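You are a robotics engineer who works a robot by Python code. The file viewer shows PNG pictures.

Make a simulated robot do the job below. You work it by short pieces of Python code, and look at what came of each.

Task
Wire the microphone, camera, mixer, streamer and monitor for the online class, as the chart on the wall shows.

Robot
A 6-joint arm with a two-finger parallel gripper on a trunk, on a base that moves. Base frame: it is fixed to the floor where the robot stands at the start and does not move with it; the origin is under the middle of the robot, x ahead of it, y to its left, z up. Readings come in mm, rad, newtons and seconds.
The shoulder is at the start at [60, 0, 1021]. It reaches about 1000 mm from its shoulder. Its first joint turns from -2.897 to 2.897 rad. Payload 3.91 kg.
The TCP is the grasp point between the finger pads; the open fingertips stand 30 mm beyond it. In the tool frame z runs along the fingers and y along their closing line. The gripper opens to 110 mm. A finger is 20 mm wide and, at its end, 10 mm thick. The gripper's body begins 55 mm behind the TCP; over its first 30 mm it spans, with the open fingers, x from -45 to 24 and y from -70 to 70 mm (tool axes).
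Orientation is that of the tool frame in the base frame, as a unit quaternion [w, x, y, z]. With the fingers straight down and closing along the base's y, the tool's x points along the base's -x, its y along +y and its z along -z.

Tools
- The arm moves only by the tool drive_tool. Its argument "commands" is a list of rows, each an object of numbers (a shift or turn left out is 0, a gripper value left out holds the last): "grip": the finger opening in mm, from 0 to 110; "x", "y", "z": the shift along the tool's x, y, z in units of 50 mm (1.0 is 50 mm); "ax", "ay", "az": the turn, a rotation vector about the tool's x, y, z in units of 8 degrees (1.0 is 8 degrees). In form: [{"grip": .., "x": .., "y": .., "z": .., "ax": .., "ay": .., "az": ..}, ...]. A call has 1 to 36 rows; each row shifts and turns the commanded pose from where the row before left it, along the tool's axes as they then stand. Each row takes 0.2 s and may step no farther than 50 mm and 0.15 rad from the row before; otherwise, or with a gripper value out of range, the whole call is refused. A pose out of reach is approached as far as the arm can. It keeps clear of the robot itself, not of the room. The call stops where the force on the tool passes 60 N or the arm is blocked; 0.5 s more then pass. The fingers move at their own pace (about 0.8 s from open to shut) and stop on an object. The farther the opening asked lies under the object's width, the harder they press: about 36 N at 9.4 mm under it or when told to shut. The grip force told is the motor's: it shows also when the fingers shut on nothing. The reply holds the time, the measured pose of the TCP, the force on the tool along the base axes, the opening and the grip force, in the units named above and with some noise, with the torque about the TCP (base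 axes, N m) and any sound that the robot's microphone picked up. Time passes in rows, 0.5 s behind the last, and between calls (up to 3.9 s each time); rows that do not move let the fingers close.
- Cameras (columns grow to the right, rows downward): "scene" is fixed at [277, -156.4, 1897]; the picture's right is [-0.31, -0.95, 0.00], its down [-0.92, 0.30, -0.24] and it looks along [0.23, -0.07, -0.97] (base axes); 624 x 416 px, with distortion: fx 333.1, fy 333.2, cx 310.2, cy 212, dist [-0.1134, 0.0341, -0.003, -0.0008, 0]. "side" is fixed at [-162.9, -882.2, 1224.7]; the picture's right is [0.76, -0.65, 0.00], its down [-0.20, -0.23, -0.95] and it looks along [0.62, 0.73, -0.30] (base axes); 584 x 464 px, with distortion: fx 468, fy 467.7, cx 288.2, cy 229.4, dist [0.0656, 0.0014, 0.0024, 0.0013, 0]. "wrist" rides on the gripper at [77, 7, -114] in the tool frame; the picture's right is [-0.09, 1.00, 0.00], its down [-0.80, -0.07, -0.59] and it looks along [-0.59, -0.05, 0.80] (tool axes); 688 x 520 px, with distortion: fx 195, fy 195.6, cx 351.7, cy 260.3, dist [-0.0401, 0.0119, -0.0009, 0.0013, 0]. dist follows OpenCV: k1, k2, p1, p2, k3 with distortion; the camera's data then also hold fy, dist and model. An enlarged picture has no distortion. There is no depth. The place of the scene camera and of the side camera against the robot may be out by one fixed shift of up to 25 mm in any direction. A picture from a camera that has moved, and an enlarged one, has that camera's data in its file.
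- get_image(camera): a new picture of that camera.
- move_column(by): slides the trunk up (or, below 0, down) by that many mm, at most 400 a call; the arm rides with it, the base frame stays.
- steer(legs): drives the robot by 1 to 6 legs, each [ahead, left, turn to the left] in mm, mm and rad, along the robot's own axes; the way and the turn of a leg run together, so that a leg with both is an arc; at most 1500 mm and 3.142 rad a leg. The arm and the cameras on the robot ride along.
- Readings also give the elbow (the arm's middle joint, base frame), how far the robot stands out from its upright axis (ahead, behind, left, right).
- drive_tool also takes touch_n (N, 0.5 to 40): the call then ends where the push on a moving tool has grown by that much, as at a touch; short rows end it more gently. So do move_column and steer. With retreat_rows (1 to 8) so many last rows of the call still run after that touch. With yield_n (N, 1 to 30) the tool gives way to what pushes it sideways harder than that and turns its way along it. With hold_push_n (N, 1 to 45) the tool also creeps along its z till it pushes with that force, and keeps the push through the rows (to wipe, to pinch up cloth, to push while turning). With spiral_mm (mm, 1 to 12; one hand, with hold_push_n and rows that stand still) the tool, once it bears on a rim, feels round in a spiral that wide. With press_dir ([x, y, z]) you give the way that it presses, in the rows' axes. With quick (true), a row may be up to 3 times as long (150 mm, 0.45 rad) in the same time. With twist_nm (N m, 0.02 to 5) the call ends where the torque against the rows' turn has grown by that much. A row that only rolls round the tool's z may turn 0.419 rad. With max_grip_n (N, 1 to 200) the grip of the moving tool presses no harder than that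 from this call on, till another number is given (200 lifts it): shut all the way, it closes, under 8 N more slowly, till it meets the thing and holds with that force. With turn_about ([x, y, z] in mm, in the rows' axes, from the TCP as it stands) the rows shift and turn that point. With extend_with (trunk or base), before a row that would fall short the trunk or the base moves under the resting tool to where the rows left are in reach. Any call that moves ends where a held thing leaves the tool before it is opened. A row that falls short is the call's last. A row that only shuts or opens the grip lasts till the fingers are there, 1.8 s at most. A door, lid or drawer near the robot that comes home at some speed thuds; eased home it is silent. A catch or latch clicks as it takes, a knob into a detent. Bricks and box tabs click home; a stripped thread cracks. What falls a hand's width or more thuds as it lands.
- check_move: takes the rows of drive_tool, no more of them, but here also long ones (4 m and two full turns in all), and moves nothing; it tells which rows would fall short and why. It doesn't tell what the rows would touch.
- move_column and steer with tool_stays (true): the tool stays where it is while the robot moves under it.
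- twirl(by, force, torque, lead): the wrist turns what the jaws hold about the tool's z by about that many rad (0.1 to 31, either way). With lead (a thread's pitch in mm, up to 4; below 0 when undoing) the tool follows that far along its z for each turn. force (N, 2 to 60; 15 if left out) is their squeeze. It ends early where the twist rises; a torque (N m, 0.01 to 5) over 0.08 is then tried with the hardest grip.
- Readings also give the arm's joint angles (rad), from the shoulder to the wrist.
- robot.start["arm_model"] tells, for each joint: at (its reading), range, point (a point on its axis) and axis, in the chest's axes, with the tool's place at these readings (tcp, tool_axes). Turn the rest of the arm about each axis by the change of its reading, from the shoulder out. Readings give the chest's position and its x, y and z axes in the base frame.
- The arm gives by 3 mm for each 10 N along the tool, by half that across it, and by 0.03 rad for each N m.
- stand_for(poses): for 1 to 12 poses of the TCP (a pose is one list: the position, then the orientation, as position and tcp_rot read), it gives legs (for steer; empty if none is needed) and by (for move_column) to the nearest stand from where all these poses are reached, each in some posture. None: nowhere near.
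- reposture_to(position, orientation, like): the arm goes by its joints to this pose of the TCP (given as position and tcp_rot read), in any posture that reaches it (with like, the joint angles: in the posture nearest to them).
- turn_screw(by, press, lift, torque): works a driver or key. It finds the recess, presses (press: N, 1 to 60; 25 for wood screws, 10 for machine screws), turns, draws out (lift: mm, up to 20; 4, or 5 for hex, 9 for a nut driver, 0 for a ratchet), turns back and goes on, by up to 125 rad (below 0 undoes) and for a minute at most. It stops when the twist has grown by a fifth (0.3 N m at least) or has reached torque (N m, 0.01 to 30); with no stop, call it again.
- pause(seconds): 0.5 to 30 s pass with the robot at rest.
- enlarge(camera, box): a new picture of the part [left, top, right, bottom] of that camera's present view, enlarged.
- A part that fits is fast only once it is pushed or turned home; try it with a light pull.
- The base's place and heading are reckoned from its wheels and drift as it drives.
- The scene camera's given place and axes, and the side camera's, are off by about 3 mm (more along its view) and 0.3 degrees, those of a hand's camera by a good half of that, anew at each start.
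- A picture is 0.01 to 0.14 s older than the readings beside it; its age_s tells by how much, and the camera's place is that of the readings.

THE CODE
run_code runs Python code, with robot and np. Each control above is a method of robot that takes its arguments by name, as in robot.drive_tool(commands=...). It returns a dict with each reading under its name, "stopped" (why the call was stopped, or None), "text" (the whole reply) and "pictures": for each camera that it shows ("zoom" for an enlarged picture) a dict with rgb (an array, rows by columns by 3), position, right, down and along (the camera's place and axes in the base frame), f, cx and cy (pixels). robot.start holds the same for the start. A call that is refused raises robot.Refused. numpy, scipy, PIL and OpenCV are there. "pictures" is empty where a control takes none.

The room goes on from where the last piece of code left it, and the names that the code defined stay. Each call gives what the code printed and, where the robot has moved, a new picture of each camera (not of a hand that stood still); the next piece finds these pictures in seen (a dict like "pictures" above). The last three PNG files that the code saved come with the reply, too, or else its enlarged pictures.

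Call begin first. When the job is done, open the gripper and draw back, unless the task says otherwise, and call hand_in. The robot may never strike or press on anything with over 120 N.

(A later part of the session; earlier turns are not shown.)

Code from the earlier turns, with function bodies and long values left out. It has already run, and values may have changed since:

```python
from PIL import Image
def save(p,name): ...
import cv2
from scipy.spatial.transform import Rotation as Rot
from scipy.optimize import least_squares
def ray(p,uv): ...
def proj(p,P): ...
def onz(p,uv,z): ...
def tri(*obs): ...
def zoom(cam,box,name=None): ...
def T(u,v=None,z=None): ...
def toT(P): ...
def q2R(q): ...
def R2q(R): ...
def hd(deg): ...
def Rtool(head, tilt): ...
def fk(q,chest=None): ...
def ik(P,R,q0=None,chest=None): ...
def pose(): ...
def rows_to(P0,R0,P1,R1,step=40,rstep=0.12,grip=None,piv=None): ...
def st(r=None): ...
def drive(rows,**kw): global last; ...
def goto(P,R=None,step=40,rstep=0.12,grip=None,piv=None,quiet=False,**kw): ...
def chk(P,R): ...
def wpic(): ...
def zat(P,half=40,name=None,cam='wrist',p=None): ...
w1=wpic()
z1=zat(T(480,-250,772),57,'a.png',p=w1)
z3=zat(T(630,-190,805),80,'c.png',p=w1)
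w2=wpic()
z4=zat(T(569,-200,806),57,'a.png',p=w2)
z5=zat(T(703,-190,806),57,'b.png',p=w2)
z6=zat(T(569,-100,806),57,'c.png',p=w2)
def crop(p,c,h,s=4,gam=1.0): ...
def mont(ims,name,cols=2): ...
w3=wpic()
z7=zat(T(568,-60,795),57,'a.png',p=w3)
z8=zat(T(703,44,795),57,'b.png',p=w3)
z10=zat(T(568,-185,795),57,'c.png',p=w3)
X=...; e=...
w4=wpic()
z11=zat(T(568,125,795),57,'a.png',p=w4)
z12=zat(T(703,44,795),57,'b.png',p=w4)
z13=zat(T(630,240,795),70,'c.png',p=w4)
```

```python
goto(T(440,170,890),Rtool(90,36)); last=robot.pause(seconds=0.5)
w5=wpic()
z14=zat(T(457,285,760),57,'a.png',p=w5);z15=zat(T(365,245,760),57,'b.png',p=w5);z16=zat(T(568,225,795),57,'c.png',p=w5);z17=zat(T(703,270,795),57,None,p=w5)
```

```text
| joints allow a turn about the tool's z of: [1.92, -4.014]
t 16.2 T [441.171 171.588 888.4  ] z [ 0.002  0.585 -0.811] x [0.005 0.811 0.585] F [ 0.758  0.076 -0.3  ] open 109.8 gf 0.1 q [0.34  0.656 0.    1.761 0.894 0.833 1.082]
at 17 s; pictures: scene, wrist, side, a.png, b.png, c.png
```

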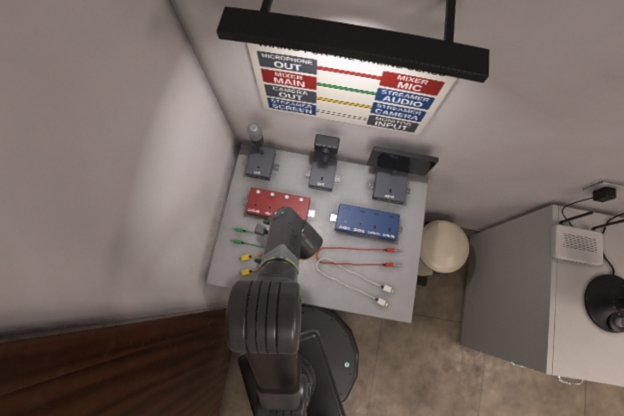

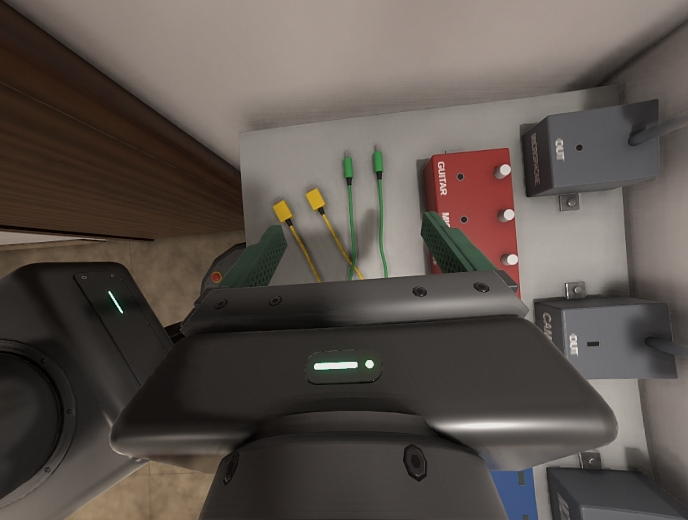

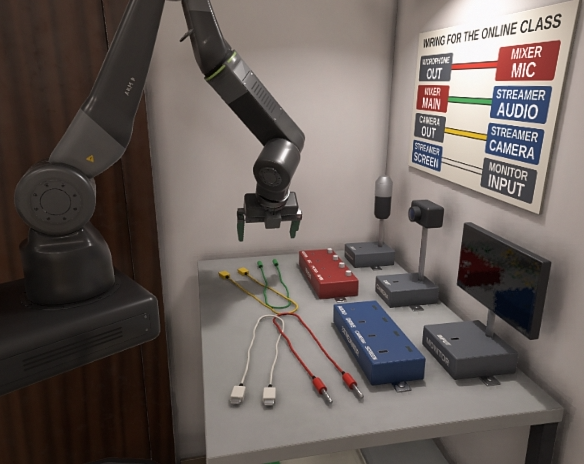

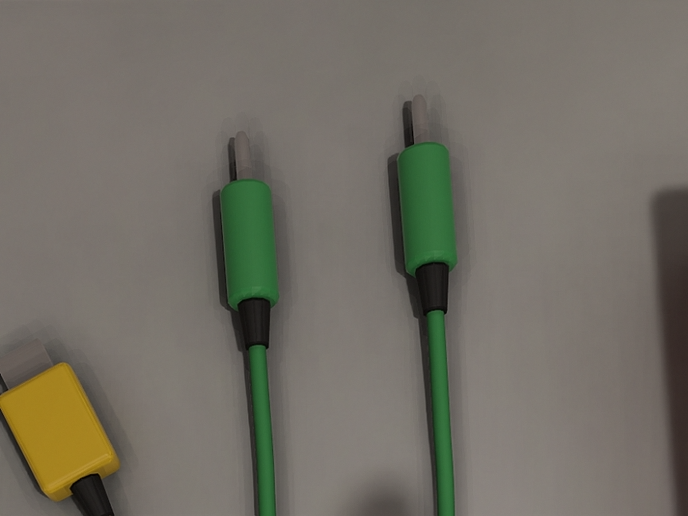

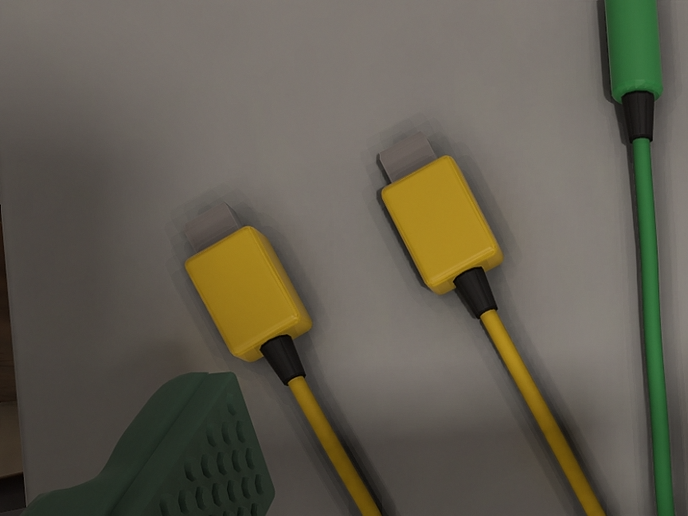

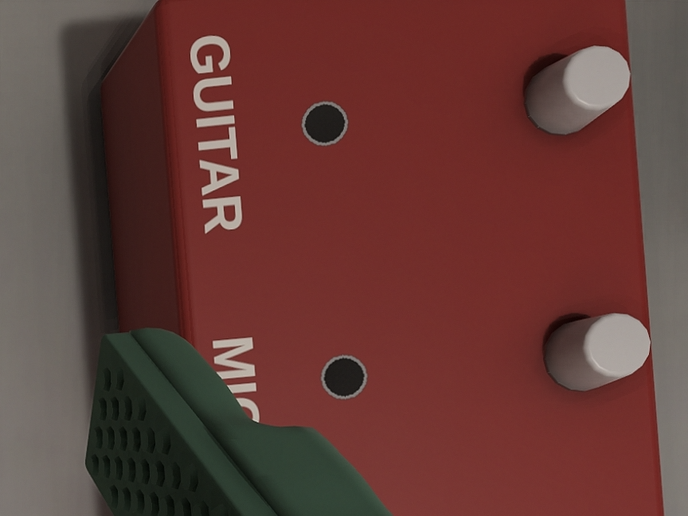

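```python
from scipy import ndimage as ndi
def sockc(p,g,rad=60):
    a=np.asarray(p['rgb']).astype(np.float32).min(2)
    x0,y0=int(round(g[0])),int(round(g[1]));H,Wd=a.shape
    if not(8<x0<Wd-8 and 8<y0<H-8): return None
    X0,Y0=max(0,x0-rad),max(0,y0-rad);s=a[Y0:y0+rad,X0:x0+rad]
    s=cv2.resize(s,None,fx=4,fy=4,interpolation=cv2.INTER_CUBIC)
    cy,cx=(y0-Y0)*4+2,(x0-X0)*4+2
    d=np.median(s[cy-6:cy+6,cx-6:cx+6])
    for th in (35,25,18):
        lab,_=ndi.label(s<d+th);m=ndi.binary_fill_holes(lab==lab[cy,cx])
        if lab[cy,cx] and not(m[0].any() or m[-1].any() or m[:,0].any() or m[:,-1].any()):
            ys,xs=np.nonzero(m);return np.array([(xs.mean()+.5)/4-.5+X0,(ys.mean()+.5)/4-.5+Y0])
    return None
OBS=[]
def addobs(n,p,g):
    c=sockc(p,g);print(n,g,c)
    if c is not None: OBS.append((n,p,c))
for n,p,g in [('input',z3,(162,244)),('input',z5,(381,258)),('screen',z4,(346,233)),('camera',z4,(365,467)),('drive',z6,(353,204)),('screen',z10,(335,139)),('camera',z10,(353,370)),('audio',z7,(346,256)),('drive',z7,(327,21)),
  ('phones',z11,(333,150)),('main',z11,(351,383)),('guitar',z13,(107,251)),('mic',z13,(122,436)),('micout',z13,(609,108)),('guitar',z16,(325,123)),('mic',z16,(344,377))]: addobs(n,p,g)
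SK=dict(input=T(703,-194.7,795.3),screen=T(568.3,-210.4,795.3),camera=T(568,-160.4,795.4),drive=T(567.7,-110.4,795.6),audio=T(567.5,-60.4,795.6))
for n in ['guitar','mic']:
    X,e=tri(*[(p,c) for m,p,c in OBS if m==n]);print(n,toT(X),e);SK[n]=X
for m,p,c in OBS:
    if m in('phones','main','micout'): SK[m]=onz(p,c,795.5);print(m,toT(SK[m]))
SK['camout']=onz(w5,(593,343),795.5);print(toT(SK['camout']))
def look(names,show=None):
    w=wpic();ims=[]
    for n in names:
        z=zat(SK[n],57,p=w);g=proj(z,SK[n]);
        c=sockc(z,g)
        if c is not None: c=sockc(z,c)
        print(n,g,c)
        if c is not None: OBS.append((n,z,c))
        ims.append(crop(z,g,60,2.5,.7))
    if show: mont(ims,show,4)
    return w
look(['micout','camout'],'a.png')
goto(T(470,-30,900),Rtool(90,36)); last=robot.pause(seconds=0.5)
w6=look(['camout','main','phones'],'b.png')
zat(T(430,70,757),75,'c.png',p=w6);
```

```text
input (162, 244) [161.853 244.212]
input (381, 258) [381.134 258.124]
screen (346, 233) [346.178 232.922]
camera (365, 467) [364.547 467.425]
drive (353, 204) [353.009 203.7  ]
screen (335, 139) [335.186 139.019]
camera (353, 370) [353.263 369.596]
audio (346, 256) [345.839 256.19 ]
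drive (327, 21) [327.759  21.224]
phones (333, 150) [332.589 150.179]
main (351, 383) [351.34  382.937]
guitar (107, 251) [106.757 250.958]
mic (122, 436) [121.804 436.608]
micout (609, 108) [608.881 108.363]
guitar (325, 123) [324.372 123.071]
mic (344, 377) [343.656 376.648]
guitar [566.439 251.359 794.411] [1.185 1.185]
mic [566.853 201.203 794.126] [1.236 1.236]
phones [566.75  148.989 795.5  ]
main [567.082  99.021 795.5  ]
micout [700.901 269.956 795.5  ]
[703.59   48.582 795.5  ]
micout [349.207 256.801] [352.655 241.54 ]
camout [354.813 258.884] [355.008 264.293]
  | joints allow a turn about the tool's z of: [2.094, -3.84]
t 18.4 T [471.591 -31.117 899.5  ] z [-0.008  0.589 -0.808] x [-0.002  0.808  0.589] F [-0.389 -0.33  -0.3  ] open 109.8 gf 0.1 q [0.801 0.726 0.    1.588 0.667 1.14  0.887]  
camout [349.913 255.719] [336.834 269.806]
main [343.001 259.612] [335.748 256.609]
phones [342.559 257.126] [335.538 255.13 ]
at 19 s; pictures: scene, wrist, side, a.png, b.png, c.png
```

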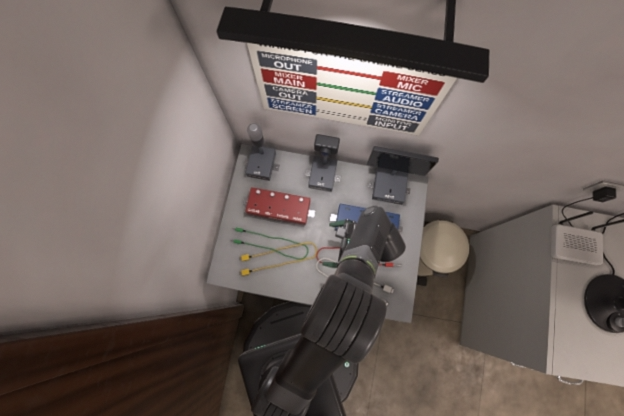

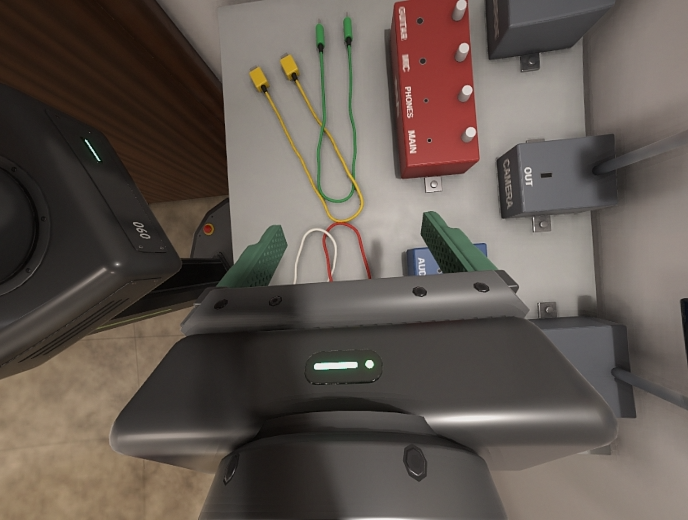

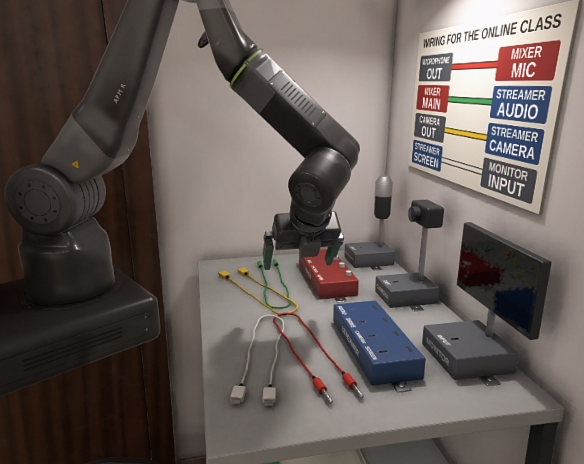

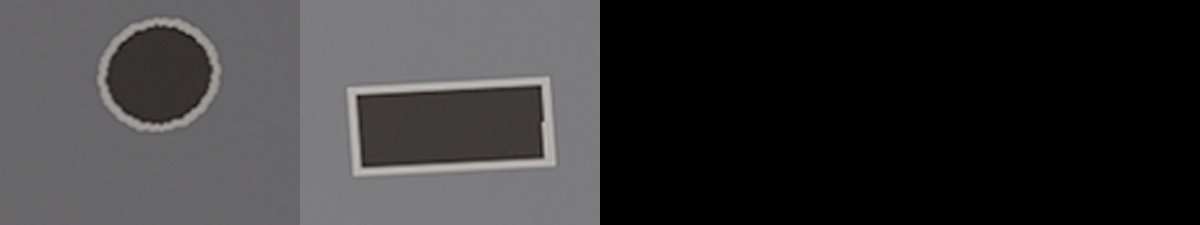

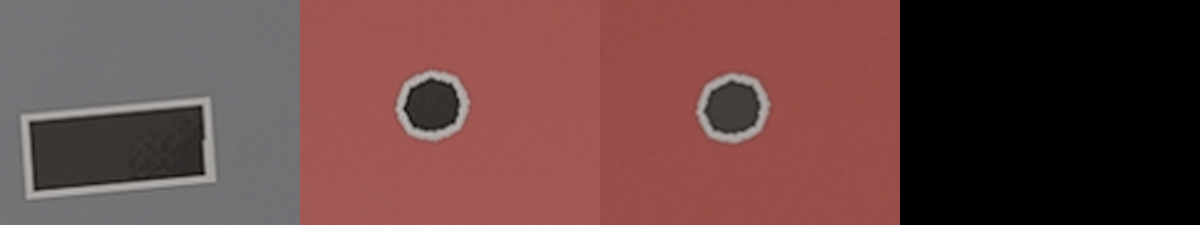

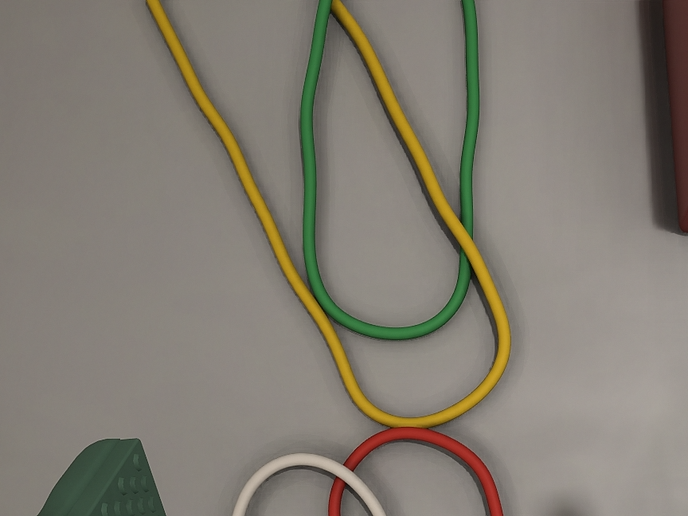

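```python
goto(T(570,-250,900),Rtool(90,36)); last=robot.pause(seconds=0.5)
w7=look(['screen','camera','drive','audio','input','main','phones'],'a.png')
zat(T(430,-50,757),75,'c.png',p=w7)
def corr(p,x):
    C=np.stack([p['right'],p['down'],p['along']],1).astype(float)
    u,_,vt=np.linalg.svd(C);C=u@vt
    q=dict(p);q['position']=np.array(p['position'])+C@x[:3];C2=C@Rot.from_rotvec(x[3:6]).as_matrix()
    q['right'],q['down'],q['along']=C2.T;return q
def ba(obs,prior=True):
    names=sorted(set(n for n,_,_ in obs))
    def f(x):
        r=[]
        for n,p,c in obs:
            X=x[6+3*names.index(n):9+3*names.index(n)];q=corr(p,x[:6])
            r.append((proj(q,X)-c)*np.linalg.norm(X-q['position'])/q['f'])
        return np.r_[np.concatenate(r),x[:3]/2*.3,x[3:6]/.003*.3]
    x0=np.r_[np.zeros(6),np.concatenate([SK[n] for n in names])]
    s=least_squares(f,x0,x_scale=np.r_[np.ones(3),np.ones(3)*.003,np.ones(len(x0)-6)])
    print(s.x[:3],np.degrees(s.x[3:6]))
    for (n,p,c),r in zip(obs,s.fun[:-6].reshape(-1,2)): print(n,toT(p['position']).round(),r)
    P={n:s.x[6+3*i:9+3*i] for i,n in enumerate(names)}
    for n in names: print(n,toT(P[n]))
    return s.x[:6],P
HE,P=ba(OBS)
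```

```text
| joints allow a turn about the tool's z of: [2.094, -3.84]
t 20.7 T [ 568.487 -249.046  901.6  ] z [ 0.003  0.593 -0.805] x [-0.004  0.805  0.593] F [ 0.244  0.592 -0.3  ] open 109.8 gf 0.1 q [1.077 1.044 0.    0.92  0.52  1.559 0.883]  
screen [344.385 259.786] [339.4   250.706]
camera [346.316 262.139] [340.855 253.561]
drive [342.077 260.615] [336.37  253.376]
audio [344.554 262.303] [338.394 256.081]
input [338.732 261.263] [334.875 249.974]
main [343.871 -75.316] None
Traceback (most recent call last):
  File "code12", line 2, in <module>
    w7=look(['screen','camera','drive','audio','input','main','phones'],'a.png')
  File "code11", line 30, in look
    z=zat(SK[n],57,p=w);g=proj(z,SK[n]);
  File "code5", line 6, in zat
    return zoom(cam,[max(0,u-half),max(0,v-hh),min(Wd,u+half),min(H,v+hh)],name)
  File "code3", line 31, in zoom
    p=robot.enlarge(camera=cam,box=[int(round(b)) for b in box])['pictures']['zoom']
      ~~~~~~~~~~~~~^^^^^^^^^^^^^^^^^^^^^^^^^^^^^^^^^^^^^^^^^^^^^
Refused: -17 is not a number from 0 to 520
at 21 s; pictures: scene, wrist, side, 073_zoom.png, 074_zoom.png, 075_zoom.png
```

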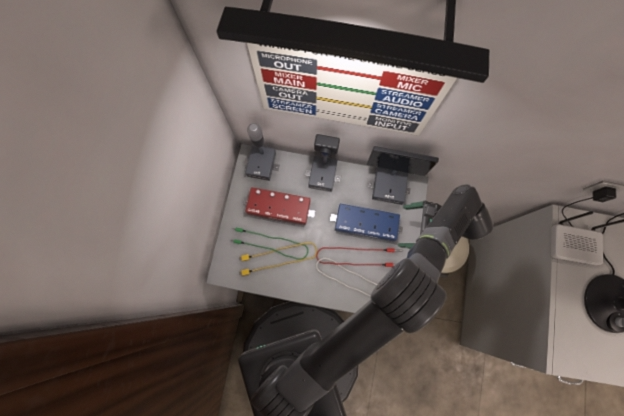

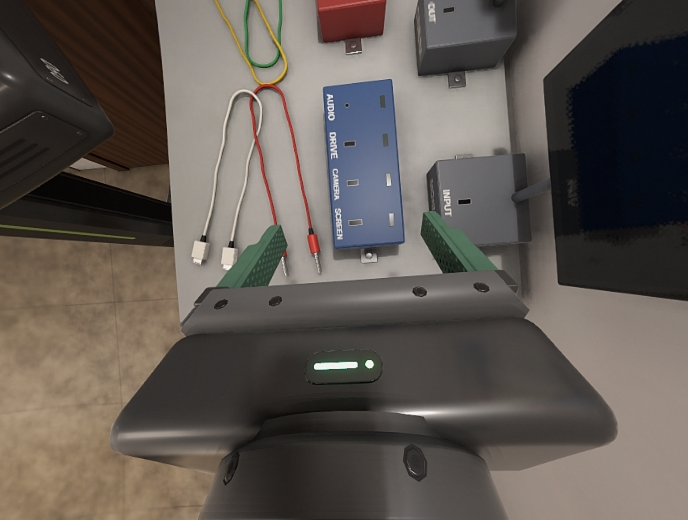

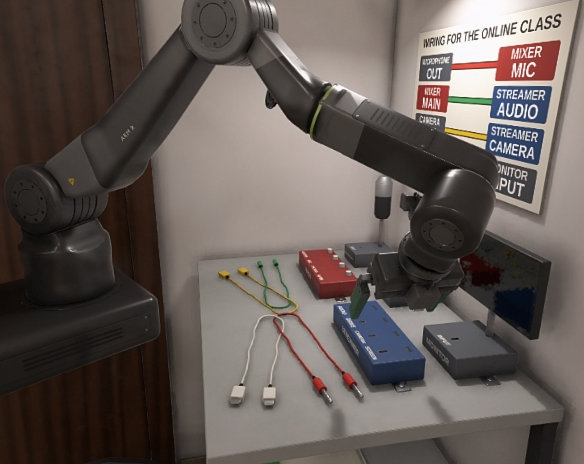

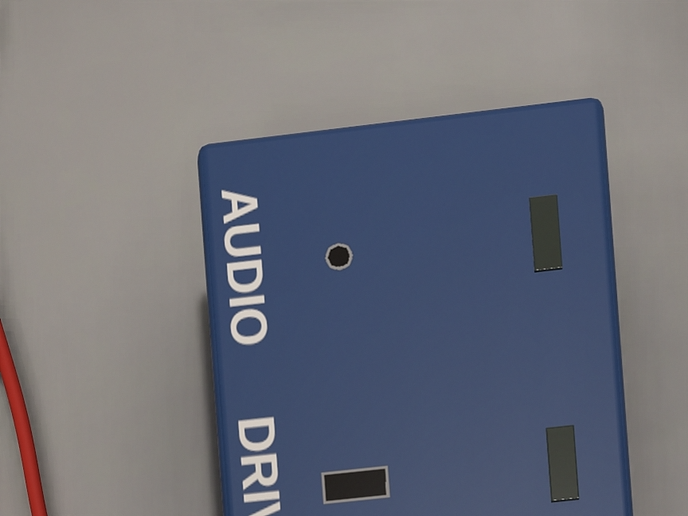

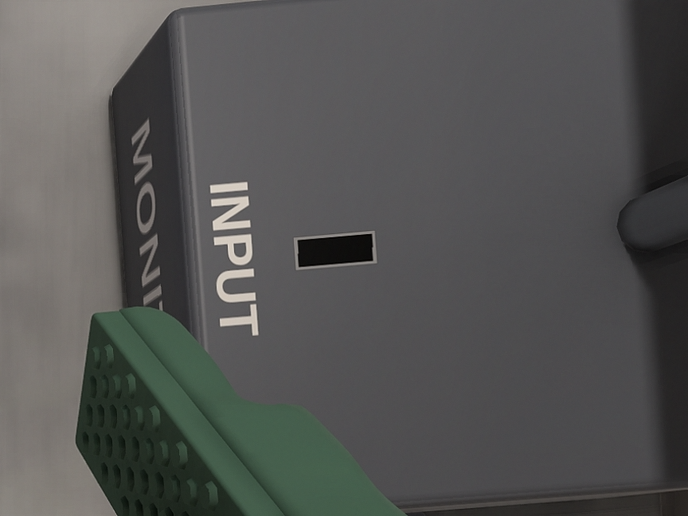

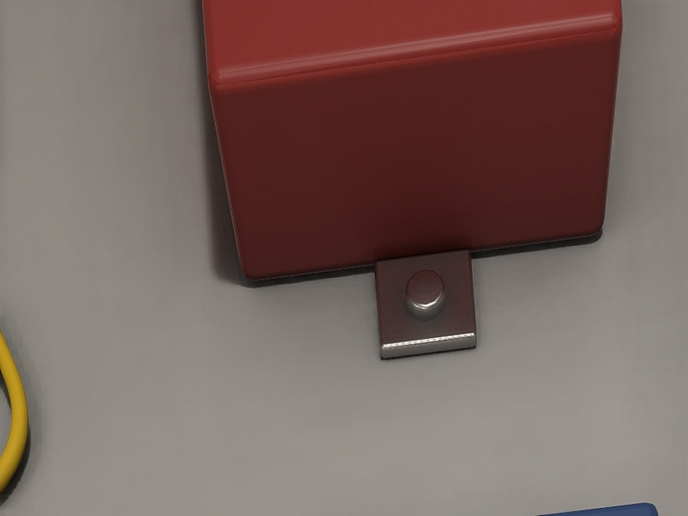

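```python
w7=wpic()
zat(T(430,-50,757),75,'c.png',p=w7)
def corr(p,x):
    C=np.stack([p['right'],p['down'],p['along']],1).astype(float)
    u,_,vt=np.linalg.svd(C);C=u@vt
    q=dict(p);q['position']=np.array(p['position'])+C@x[:3];C2=C@Rot.from_rotvec(x[3:6]).as_matrix()
    q['right'],q['down'],q['along']=C2.T;return q
def ba(obs,prior=True):
    names=sorted(set(n for n,_,_ in obs))
    def f(x):
        r=[]
        for n,p,c in obs:
            X=x[6+3*names.index(n):9+3*names.index(n)];q=corr(p,x[:6])
            r.append((proj(q,X)-c)*np.linalg.norm(X-q['position'])/q['f'])
        return np.r_[np.concatenate(r),x[:3]/2*.3,x[3:6]/.003*.3]
    x0=np.r_[np.zeros(6),np.concatenate([SK[n] for n in names])]
    s=least_squares(f,x0,x_scale=np.r_[np.ones(3),np.ones(3)*.003,np.ones(len(x0)-6)])
    print(s.x[:3],np.degrees(s.x[3:6]))
    for (n,p,c),r in zip(obs,s.fun[:-6].reshape(-1,2)): print(n,toT(p['position']).round(),r)
    P={n:s.x[6+3*i:9+3*i] for i,n in enumerate(names)}
    for n in names: print(n,toT(P[n]))
    return s.x[:6],P
HE,P=ba(OBS)
for i in range(4):
    last=robot.pause(seconds=.5);w=wpic();P0,R0=pose();print(P0,last['tcp_rot'],R0.T@(w['position']-P0),R0.T@w['along'],R0.T@w['right'],last['chest position'])
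```

```text
[0.999 2.468 0.185] [ 0.349 -0.238  0.302]
input [ 410. -244. 1038.] [0.197 0.659]
input [ 562. -106. 1037.] [ 0.139 -0.308]
screen [ 562. -106. 1037.] [ 0.046 -0.519]
camera [ 562. -106. 1037.] [ 0.041 -0.412]
drive [ 562. -106. 1037.] [ 0.034 -0.219]
screen [ 561.   64. 1038.] [-0.173  0.195]
camera [ 561.   64. 1038.] [-0.129  0.159]
audio [ 561.   64. 1038.] [-0.024  0.003]
drive [ 561.   64. 1038.] [-0.073  0.09 ]
phones [ 606.   13. 1038.] [-0.046 -0.086]
main [ 606.   13. 1038.] [-0.107 -0.205]
guitar [ 606.   13. 1038.] [ 0.205 -0.281]
mic [ 606.   13. 1038.] [ 0.263 -0.35 ]
micout [ 606.   13. 1038.] [-0.11   0.163]
guitar [ 447.  167. 1027.] [-0.231  0.32 ]
mic [ 447.  167. 1027.] [-0.281  0.377]
micout [ 447.  167. 1027.] [ 0.1  -0.15]
camout [ 447.  167. 1027.] [-0.328  0.091]
camout [ 475.  -39. 1036.] [ 0.368 -0.101]
main [ 475.  -39. 1036.] [0.091 0.177]
phones [ 475.  -39. 1036.] [0.039 0.074]
screen [ 572. -255. 1038.] [-0.213 -0.268]
camera [ 572. -255. 1038.] [-0.134 -0.191]
drive [ 572. -255. 1038.] [-0.054 -0.092]
audio [ 572. -255. 1038.] [-0.021  0.002]
input [ 572. -255. 1038.] [0.372 0.51 ]
audio [567.241 -59.684 796.267]
camera [ 567.327 -159.578  796.369]
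camout [703.65   44.467 792.734]
drive [ 567.275 -109.65   796.22 ]
guitar [567.182 249.945 795.215]
input [ 702.467 -194.727  795.774]
main [567.079  99.099 794.   ]
mic [567.282 199.858 794.629]
micout [703.048 270.602 794.345]
phones [567.059 149.422 794.191]
screen [ 567.402 -209.434  796.633]
[ 377.  -493.   901.5] [-0.157, 0.818, 0.484, 0.27] [  76.215    4.17  -113.621] [-0.592 -0.054  0.804] [-0.085  0.996  0.005] [0.7, -2.3, 1021.4]
[ 377.  -493.   901.5] [-0.157, 0.818, 0.484, 0.27] [  76.215    4.17  -113.621] [-0.593 -0.054  0.804] [-0.085  0.996  0.005] [0.7, -2.3, 1021.4]
[ 377.  -493.   901.5] [-0.157, 0.818, 0.484, 0.27] [  76.215    4.17  -113.621] [-0.593 -0.054  0.804] [-0.085  0.996  0.005] [0.7, -2.3, 1021.4]
[ 377.  -493.   901.4] [-0.157, 0.818, 0.484, 0.27] [  76.275    4.17  -113.702] [-0.593 -0.054  0.804] [-0.085  0.996  0.005] [0.7, -2.3, 1021.4]
at 23 s; pictures: scene, wrist, side, c.png
```

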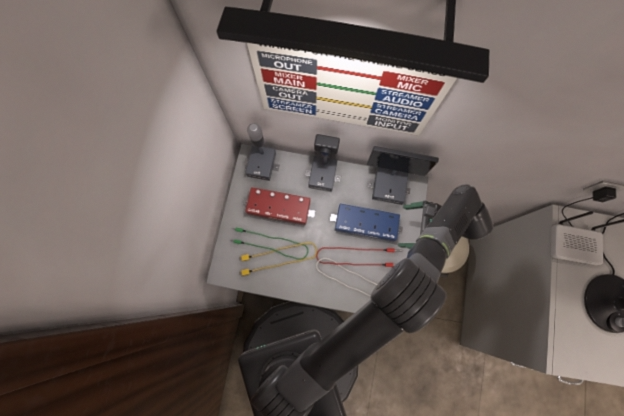

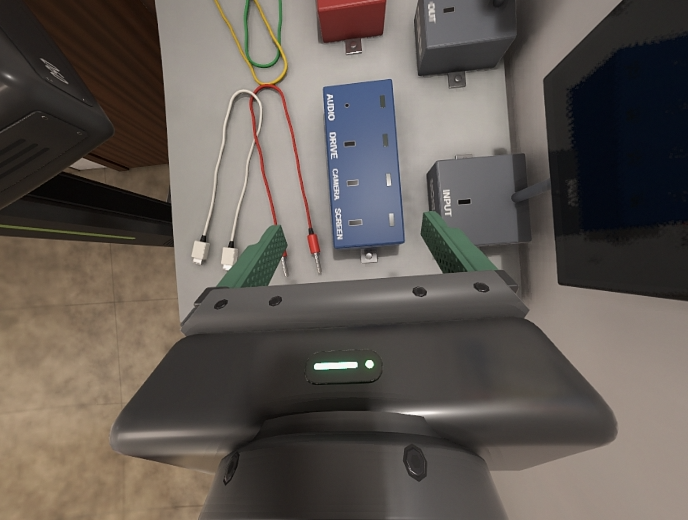

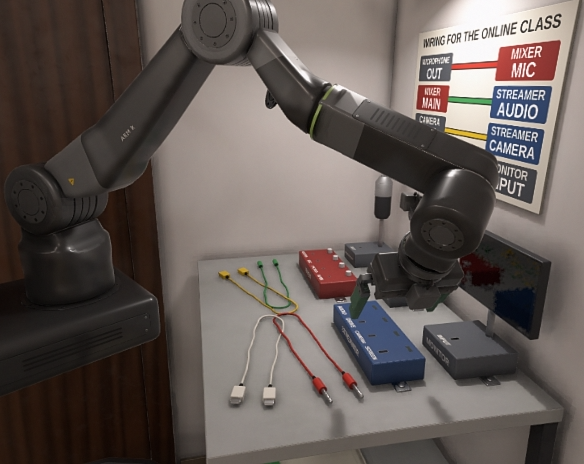

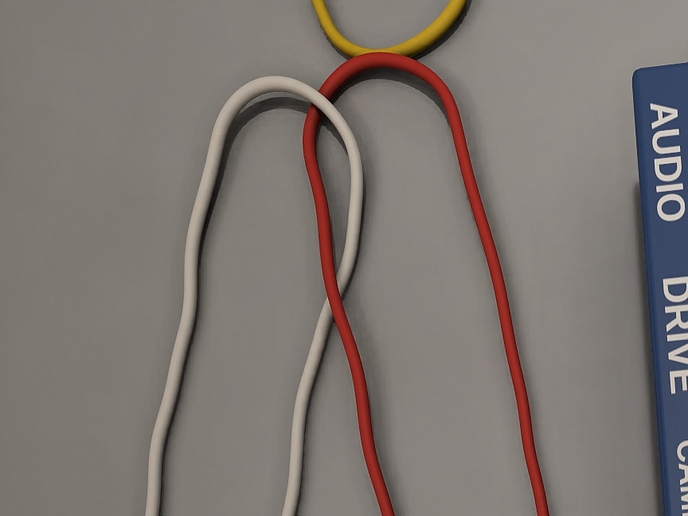

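```python
SK.update(P)
def mv(d,**kw):
    R=pose()[1];d=R.T@T(d)/50
    return drive([dict(x=float(d[0]),y=float(d[1]),z=float(d[2]))],**kw)
_drive=drive
def drive(rows,**kw):
    global last
    last=robot.drive_tool(commands=rows,**kw)
    for l in last['text'].split('\n'):
        if not any(l.startswith(k) for k in ['t:','position','tcp_rot','contact_force','moment','opening','grip_force','joint angles','elbow','trunk','robot x','stands','chest','joints allow']): print('  |',l)
    return last
for d in [(0,0,0),(2,0,0),(2,0,0),(-2,0,0),(-2,0,0),(0,2,0),(0,2,0),(0,-2,0),(0,-2,0),(0,0,2),(0,0,-2),(10,0,0),(-10,0,0)]:
    mv(d);w=wpic();z=zat(SK['drive'],57,p=w);c=sockc(z,proj(z,SK['drive']))
    print(d,'tcp',toT(last['position']).round(1),'cam',toT(w['position']).round(1),'fk',toT(fk(last['joint angles'])[0]).round(1),'sock',toT(onz(z,c,796)).round(2),last['robot x, y, heading'],last['chest position'])
```

```text
| mean force: [0.59, -0.12, -0.57]
(0, 0, 0) tcp [ 568.5 -248.9  901.4] cam [ 572.1 -254.9 1038.2] fk [ 567.7 -248.3  902. ] sock [ 566.65 -109.06  796.  ] [0.4, 1.1, 0.005] [0.7, -2.3, 1021.4]
(2, 0, 0) tcp [ 571.9 -249.8  901.2] cam [ 575.5 -255.5 1038.6] fk [ 570.5 -248.7  902. ] sock [ 567.54 -109.25  796.  ] [0.4, 1.1, 0.005] [0.8, -2.4, 1021.4]
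(2, 0, 0) tcp [ 572.9 -249.7  901.4] cam [ 576.8 -255.6 1038.9] fk [ 572.5 -248.1  901.7] sock [ 566.47 -109.67  796.  ] [0.4, 1.1, 0.005] [0.8, -2.4, 1021.4]
(-2, 0, 0) tcp [ 569.6 -249.7  902.2] cam [ 576.5 -255.5 1040. ] fk [ 570.6 -248.3  903.5] sock [ 568.18 -109.56  796.  ] [0.4, 1.1, 0.005] [0.7, -2.3, 1021.4]
(-2, 0, 0) tcp [ 568.5 -249.7  901.7] cam [ 574.  -256.7 1039.1] fk [ 568.2 -250.   902.3] sock [ 567.71 -109.78  796.  ] [0.4, 1.1, 0.005] [0.7, -2.3, 1021.4]
(0, 2, 0) tcp [ 569.3 -247.   899.5] cam [ 574.1 -253.2 1039.6] fk [ 568.8 -247.   902.7] sock [ 567.67 -108.22  796.  ] [0.4, 1.1, 0.005] [0.8, -2.2, 1021.4]
(0, 2, 0) tcp [ 568.6 -246.8  901.5] cam [ 573.6 -253.1 1039. ] fk [ 568.3 -245.4  902.6] sock [ 567.28 -109.52  796.  ] [0.4, 1.1, 0.005] [0.7, -2.3, 1021.4]
(0, -2, 0) tcp [ 569.8 -249.6  902. ] cam [ 573.5 -254.8 1039.9] fk [ 568.6 -247.5  902.6] sock [ 567.46 -110.05  796.  ] [0.4, 1.1, 0.005] [0.7, -2.4, 1021.4]
(0, -2, 0) tcp [ 568.8 -250.7  900.7] cam [ 574.6 -256.8 1038.2] fk [ 568.8 -249.1  902.3] sock [ 568.25 -110.58  796.  ] [0.4, 1.1, 0.005] [0.7, -2.4, 1021.4]
(0, 0, 2) tcp [ 570.  -250.5  902.2] cam [ 573.8 -256.2 1040.8] fk [ 568.8 -249.   904.2] sock [ 566.86 -109.05  796.  ] [0.4, 1.1, 0.005] [0.7, -2.3, 1021.4]
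(0, 0, -2) tcp [ 567.3 -250.6  902.1] cam [ 573.  -256.5 1040.2] fk [ 568.3 -248.7  902.4] sock [ 567.05 -108.6   796.  ] [0.4, 1.1, 0.005] [0.7, -2.3, 1021.4]
(10, 0, 0) tcp [ 579.2 -251.1  902. ] cam [ 584.4 -257.6 1040.2] fk [ 578.2 -249.6  903.6] sock [ 568.27 -110.63  796.  ] [0.4, 1.1, 0.005] [0.8, -2.4, 1021.4]
(-10, 0, 0) tcp [ 569.7 -250.2  902.5] cam [ 573.9 -256.4 1039.5] fk [ 568.4 -248.9  902.4] sock [ 567.5  -110.41  796.  ] [0.4, 1.1, 0.005] [0.5, -2.2, 1021.4]
at 30 s; pictures: scene, wrist, side, 120_zoom.png, 123_zoom.png, 126_zoom.png
```

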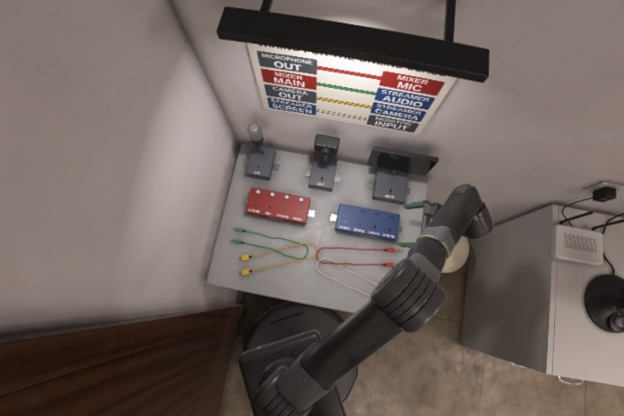

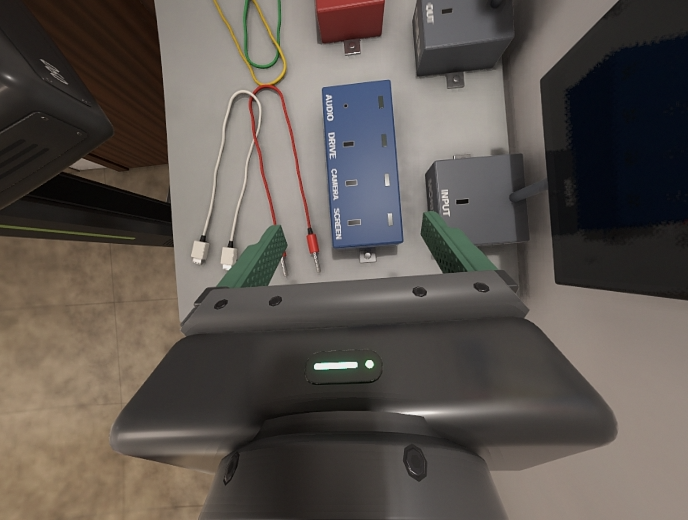

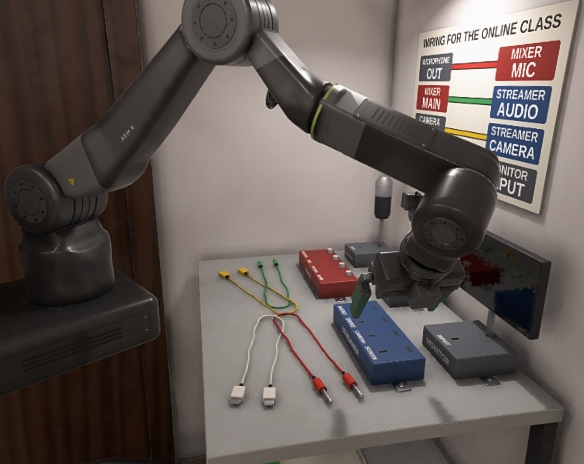

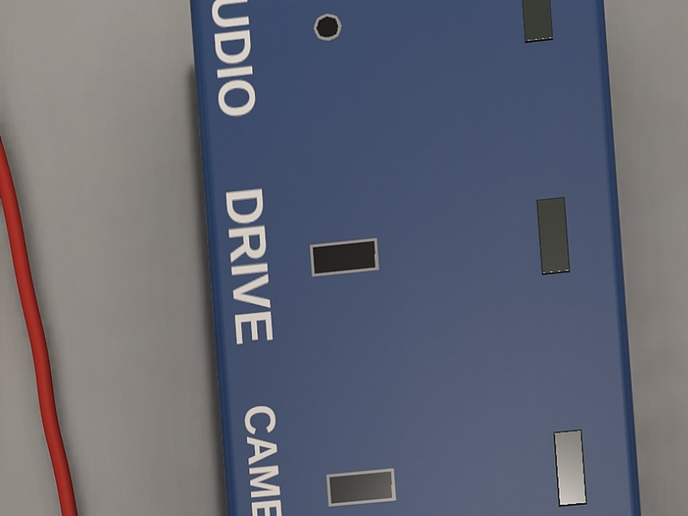

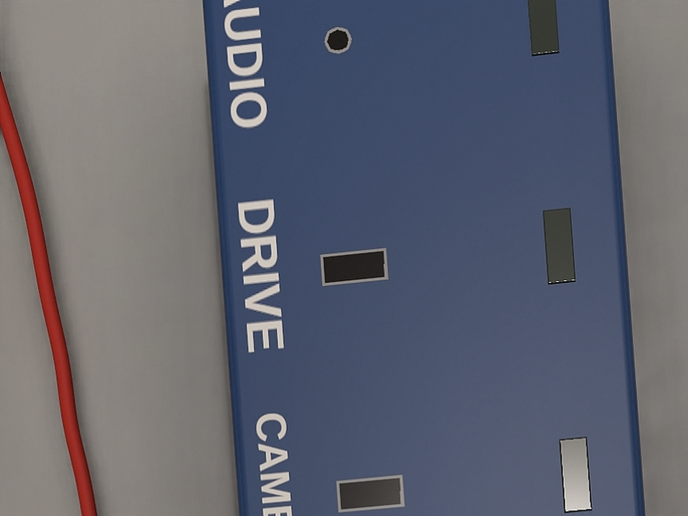

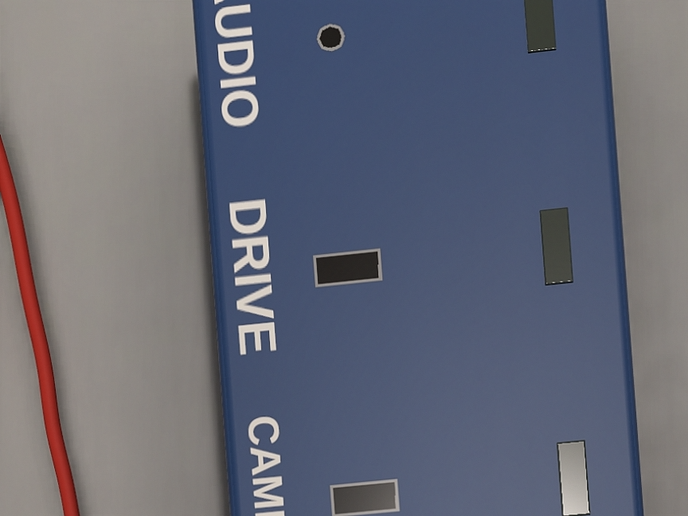

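```python
goto(T(450,-200,930),Rtool(180,0));goto(T(340,-215,860),Rtool(-110,45),grip=30)
last=robot.pause(seconds=0.5)
w8=wpic();P0,R0=pose()
zf30=zat(P0+R0@[0,0,30],57,'a.png',p=w8)
zs=zat(T(354,-247,776),40,'b.png',cam='side')
print(last['opening'])
```

```text
t 33.0 T [ 447.828 -198.883  929.6  ] z [ 0.  0. -1.] x [-1.  0.  0.] F [-0.389 -0.33  -0.2  ] open 109.8 gf 0.1 q [ 0.883  0.607  0.     1.655  0.     0.88  -0.379]  
t 35.8 T [ 339.662 -216.547  860.   ] z [-0.243 -0.667 -0.705] x [-0.238 -0.663  0.709] F [-0.019  0.447 -0.9  ] open 30.3 gf 0.0 q [ 0.766  0.801  0.     2.154 -1.304  0.822 -0.258]  
30.3
at 36 s; pictures: scene, wrist, side, a.png, b.png
```

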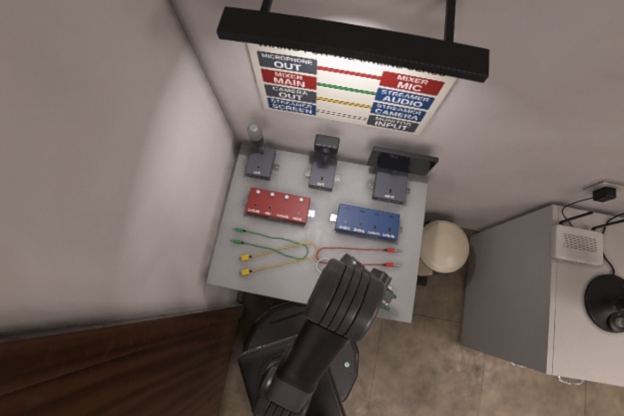

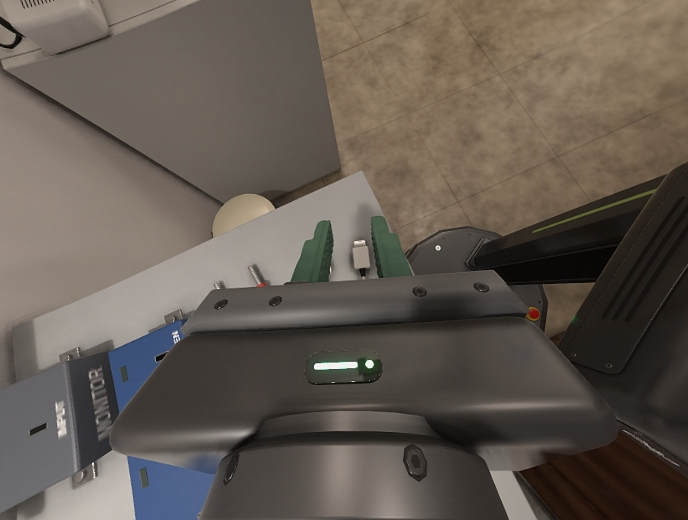

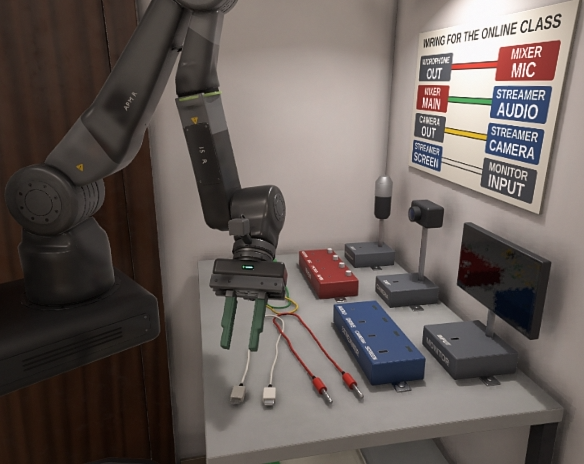

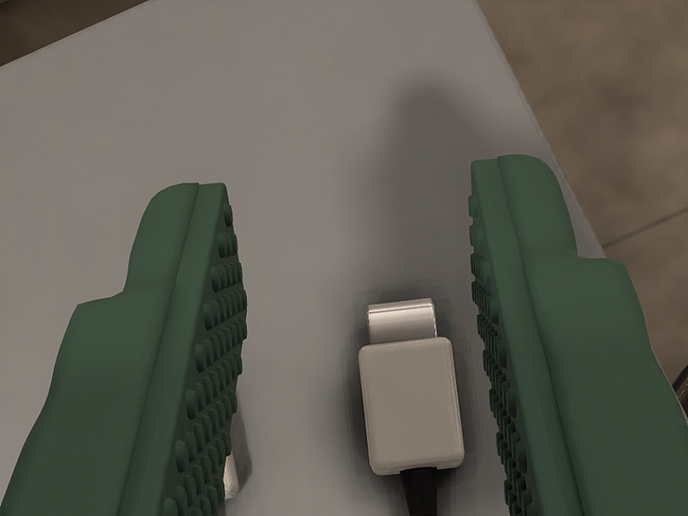

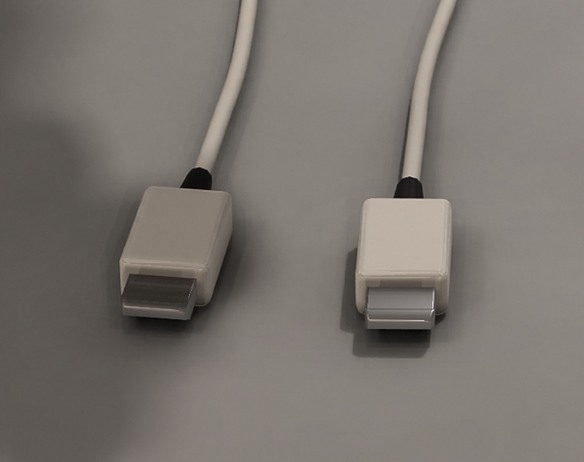

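```python
al=np.array([-0.5925,-0.0523,0.8039]);ri=np.array([-0.0880,0.9961,0.0]);al/=np.linalg.norm(al);ri-=al*(ri@al);ri/=np.linalg.norm(ri);dn=np.cross(al,ri)
CAM0=dict(position=np.array([77,7,-114.]),right=ri,down=dn,along=al)
def intool(p,cam=None):
    q=dict(p);q.update(CAMT if cam is None else cam);return q
FO=[(z8,(525,105),(10,-55.7,30)),(z8,(567,228),(-10,-55.7,30)),(z12,(254,171),(10,55.7,30)),(z12,(236,298),(-10,55.7,30)),(zf30,(225,183),(10,-15.9,30)),(zf30,(472,161),(10,15.9,30))]
for nm,cam in [('nom',CAM0),('HE',corr(CAM0,HE))]:
    print(nm,cam['position'])
    for p,c,X in FO:
        o,d=ray(intool(p,cam),c);print(X,proj(intool(p,cam),np.array(X,float))-c, o+d*(30-o[2])/d[2], o+d*(X[1]-o[1])/d[1])
for c in [(359,345),(451,336),(372,477),(465,467),(368,305),(432,297)]: print(toT(onz(corr(zf30,HE),c,766)),toT(onz(zf30,c,766)))
```

```text
nom [  77.    7. -114.]
(10, -55.7, 30) [13.446 10.329] [ 11.711 -57.088  30.   ] [ 13.125 -55.7    26.881]
(-10, -55.7, 30) [11.268  7.632] [ -8.528 -57.002  30.   ] [ -6.788 -55.7    27.071]
(10, 55.7, 30) [-16.952  17.323] [12.287 57.648 30.   ] [14.777 55.7   24.461]
(-10, 55.7, 30) [-15.905  19.811] [-6.909 57.599 30.   ] [-3.761 55.7   24.596]
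(10, -15.9, 30) [ 3.787 12.938] [ 11.906 -16.118  30.   ] [ 12.52  -15.9    28.641]
(10, 15.9, 30) [-6.523 15.609] [12.143 16.827 30.   ] [18.263 15.9   16.413]
HE [  74.826    7.811 -115.319]
(10, -55.7, 30) [10.516  2.063] [ 10.447 -57.068  30.   ] [ 11.804 -55.7    26.937]
(-10, -55.7, 30) [9.149 0.137] [ -9.846 -57.062  30.   ] [ -8.068 -55.7    26.948]
(10, 55.7, 30) [-20.66    3.467] [10.234 58.402 30.   ] [13.684 55.7   22.238]
(-10, 55.7, 30) [-18.193   7.43 ] [-9.019 58.182 30.   ] [-4.888 55.7   22.84 ]
(10, -15.9, 30) [0.009 2.511] [ 10.36  -15.843  30.   ] [ 10.205 -15.9    30.35 ]
(10, 15.9, 30) [-10.537   3.553] [10.371 17.313 30.   ] [19.958 15.9    8.384]
[ 333.032 -239.851  766.   ] [ 332.708 -240.866  766.   ]
[ 315.501 -233.806  766.   ] [ 315.12  -234.918  766.   ]
[ 341.508 -214.399  766.   ] [ 341.066 -215.366  766.   ]
[ 323.997 -208.664  766.   ] [ 323.49  -209.716  766.   ]
[ 328.022 -246.646  766.   ] [ 327.729 -247.683  766.   ]
[ 315.617 -242.724  766.   ] [ 315.289 -243.833  766.   ]
at 36 s; pictures: none, as the robot has not moved
```

```python
LOW=np.array([-10,0,30.])
def lowpt():
    P,R=pose();return toT(P+R@LOW)
def rel(d,n=1,R=None,**kw):
    R=pose()[1] if R is None else R
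    d=R.T@T(d)/50/n
    return drive([dict(x=float(d[0]),y=float(d[1]),z=float(d[2])) for i in range(n)],**kw)
R=Rtool(-109,50)
goto(T(330,-290,790)-R@LOW,R)
print(lowpt())
goto(T(330,-290,772)-R@LOW,R)
print(lowpt())
rel((0,0,-26),26,touch_n=3);st();print(lowpt(),toT(fk(last['joint angles'])[0]+R@LOW))
last=robot.pause(seconds=.5);st()
zs=zat(T(330,-290,756)-T(-1,14.5,-11),45,'b.png',cam='side')
w9=wpic();zat(T(330,-290,756),57,'a.png',p=w9);
```

```text
t 37.2 T [ 334.584 -274.096  818.2  ] z [-0.247 -0.724 -0.644] x [-0.203 -0.611  0.765] F [ 0.233 -0.214  0.7  ] open 30.3 gf 0.1 q [ 0.948  0.965  0.     2.107 -1.623  0.866 -0.098]  
[ 329.211 -289.707  791.229]
t 37.8 T [ 337.794 -271.635  797.5  ] z [-0.248 -0.725 -0.642] x [-0.217 -0.605  0.767] F [ 0.477  0.378 -1.1  ] open 30.3 gf 0.0 q [ 0.948  1.021  0.     2.089 -1.658  0.873 -0.03 ]  
[ 332.516 -287.35   770.571]
  | stopped in row 23: the force on the tool changed by as much as was asked; the commanded pose now lies on the row's line, as far along as the tool got
t 42.9 T [ 338.267 -273.316  777.1  ] z [-0.247 -0.725 -0.642] x [-0.215 -0.605  0.766] F [0.292 0.505 2.2  ] open 30.3 gf 0.1 q [ 0.953  1.077  0.     2.068 -1.695  0.876  0.016] STOP stopped in row 23: the force on the tool changed by as much as was asked; the commanded pose now lies on the row's line, as far along as the tool got
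[ 332.998 -289.026  750.166] [ 332.969 -287.04   750.718]
t 43.4 T [ 338.267 -273.316  777.1  ] z [-0.247 -0.725 -0.642] x [-0.215 -0.605  0.766] F [ 0.242 -0.438  2.3  ] open 30.3 gf 0.1 q [ 0.953  1.077  0.     2.068 -1.695  0.876  0.016]
at 43 s; pictures: scene, wrist, side, b.png, a.png
```

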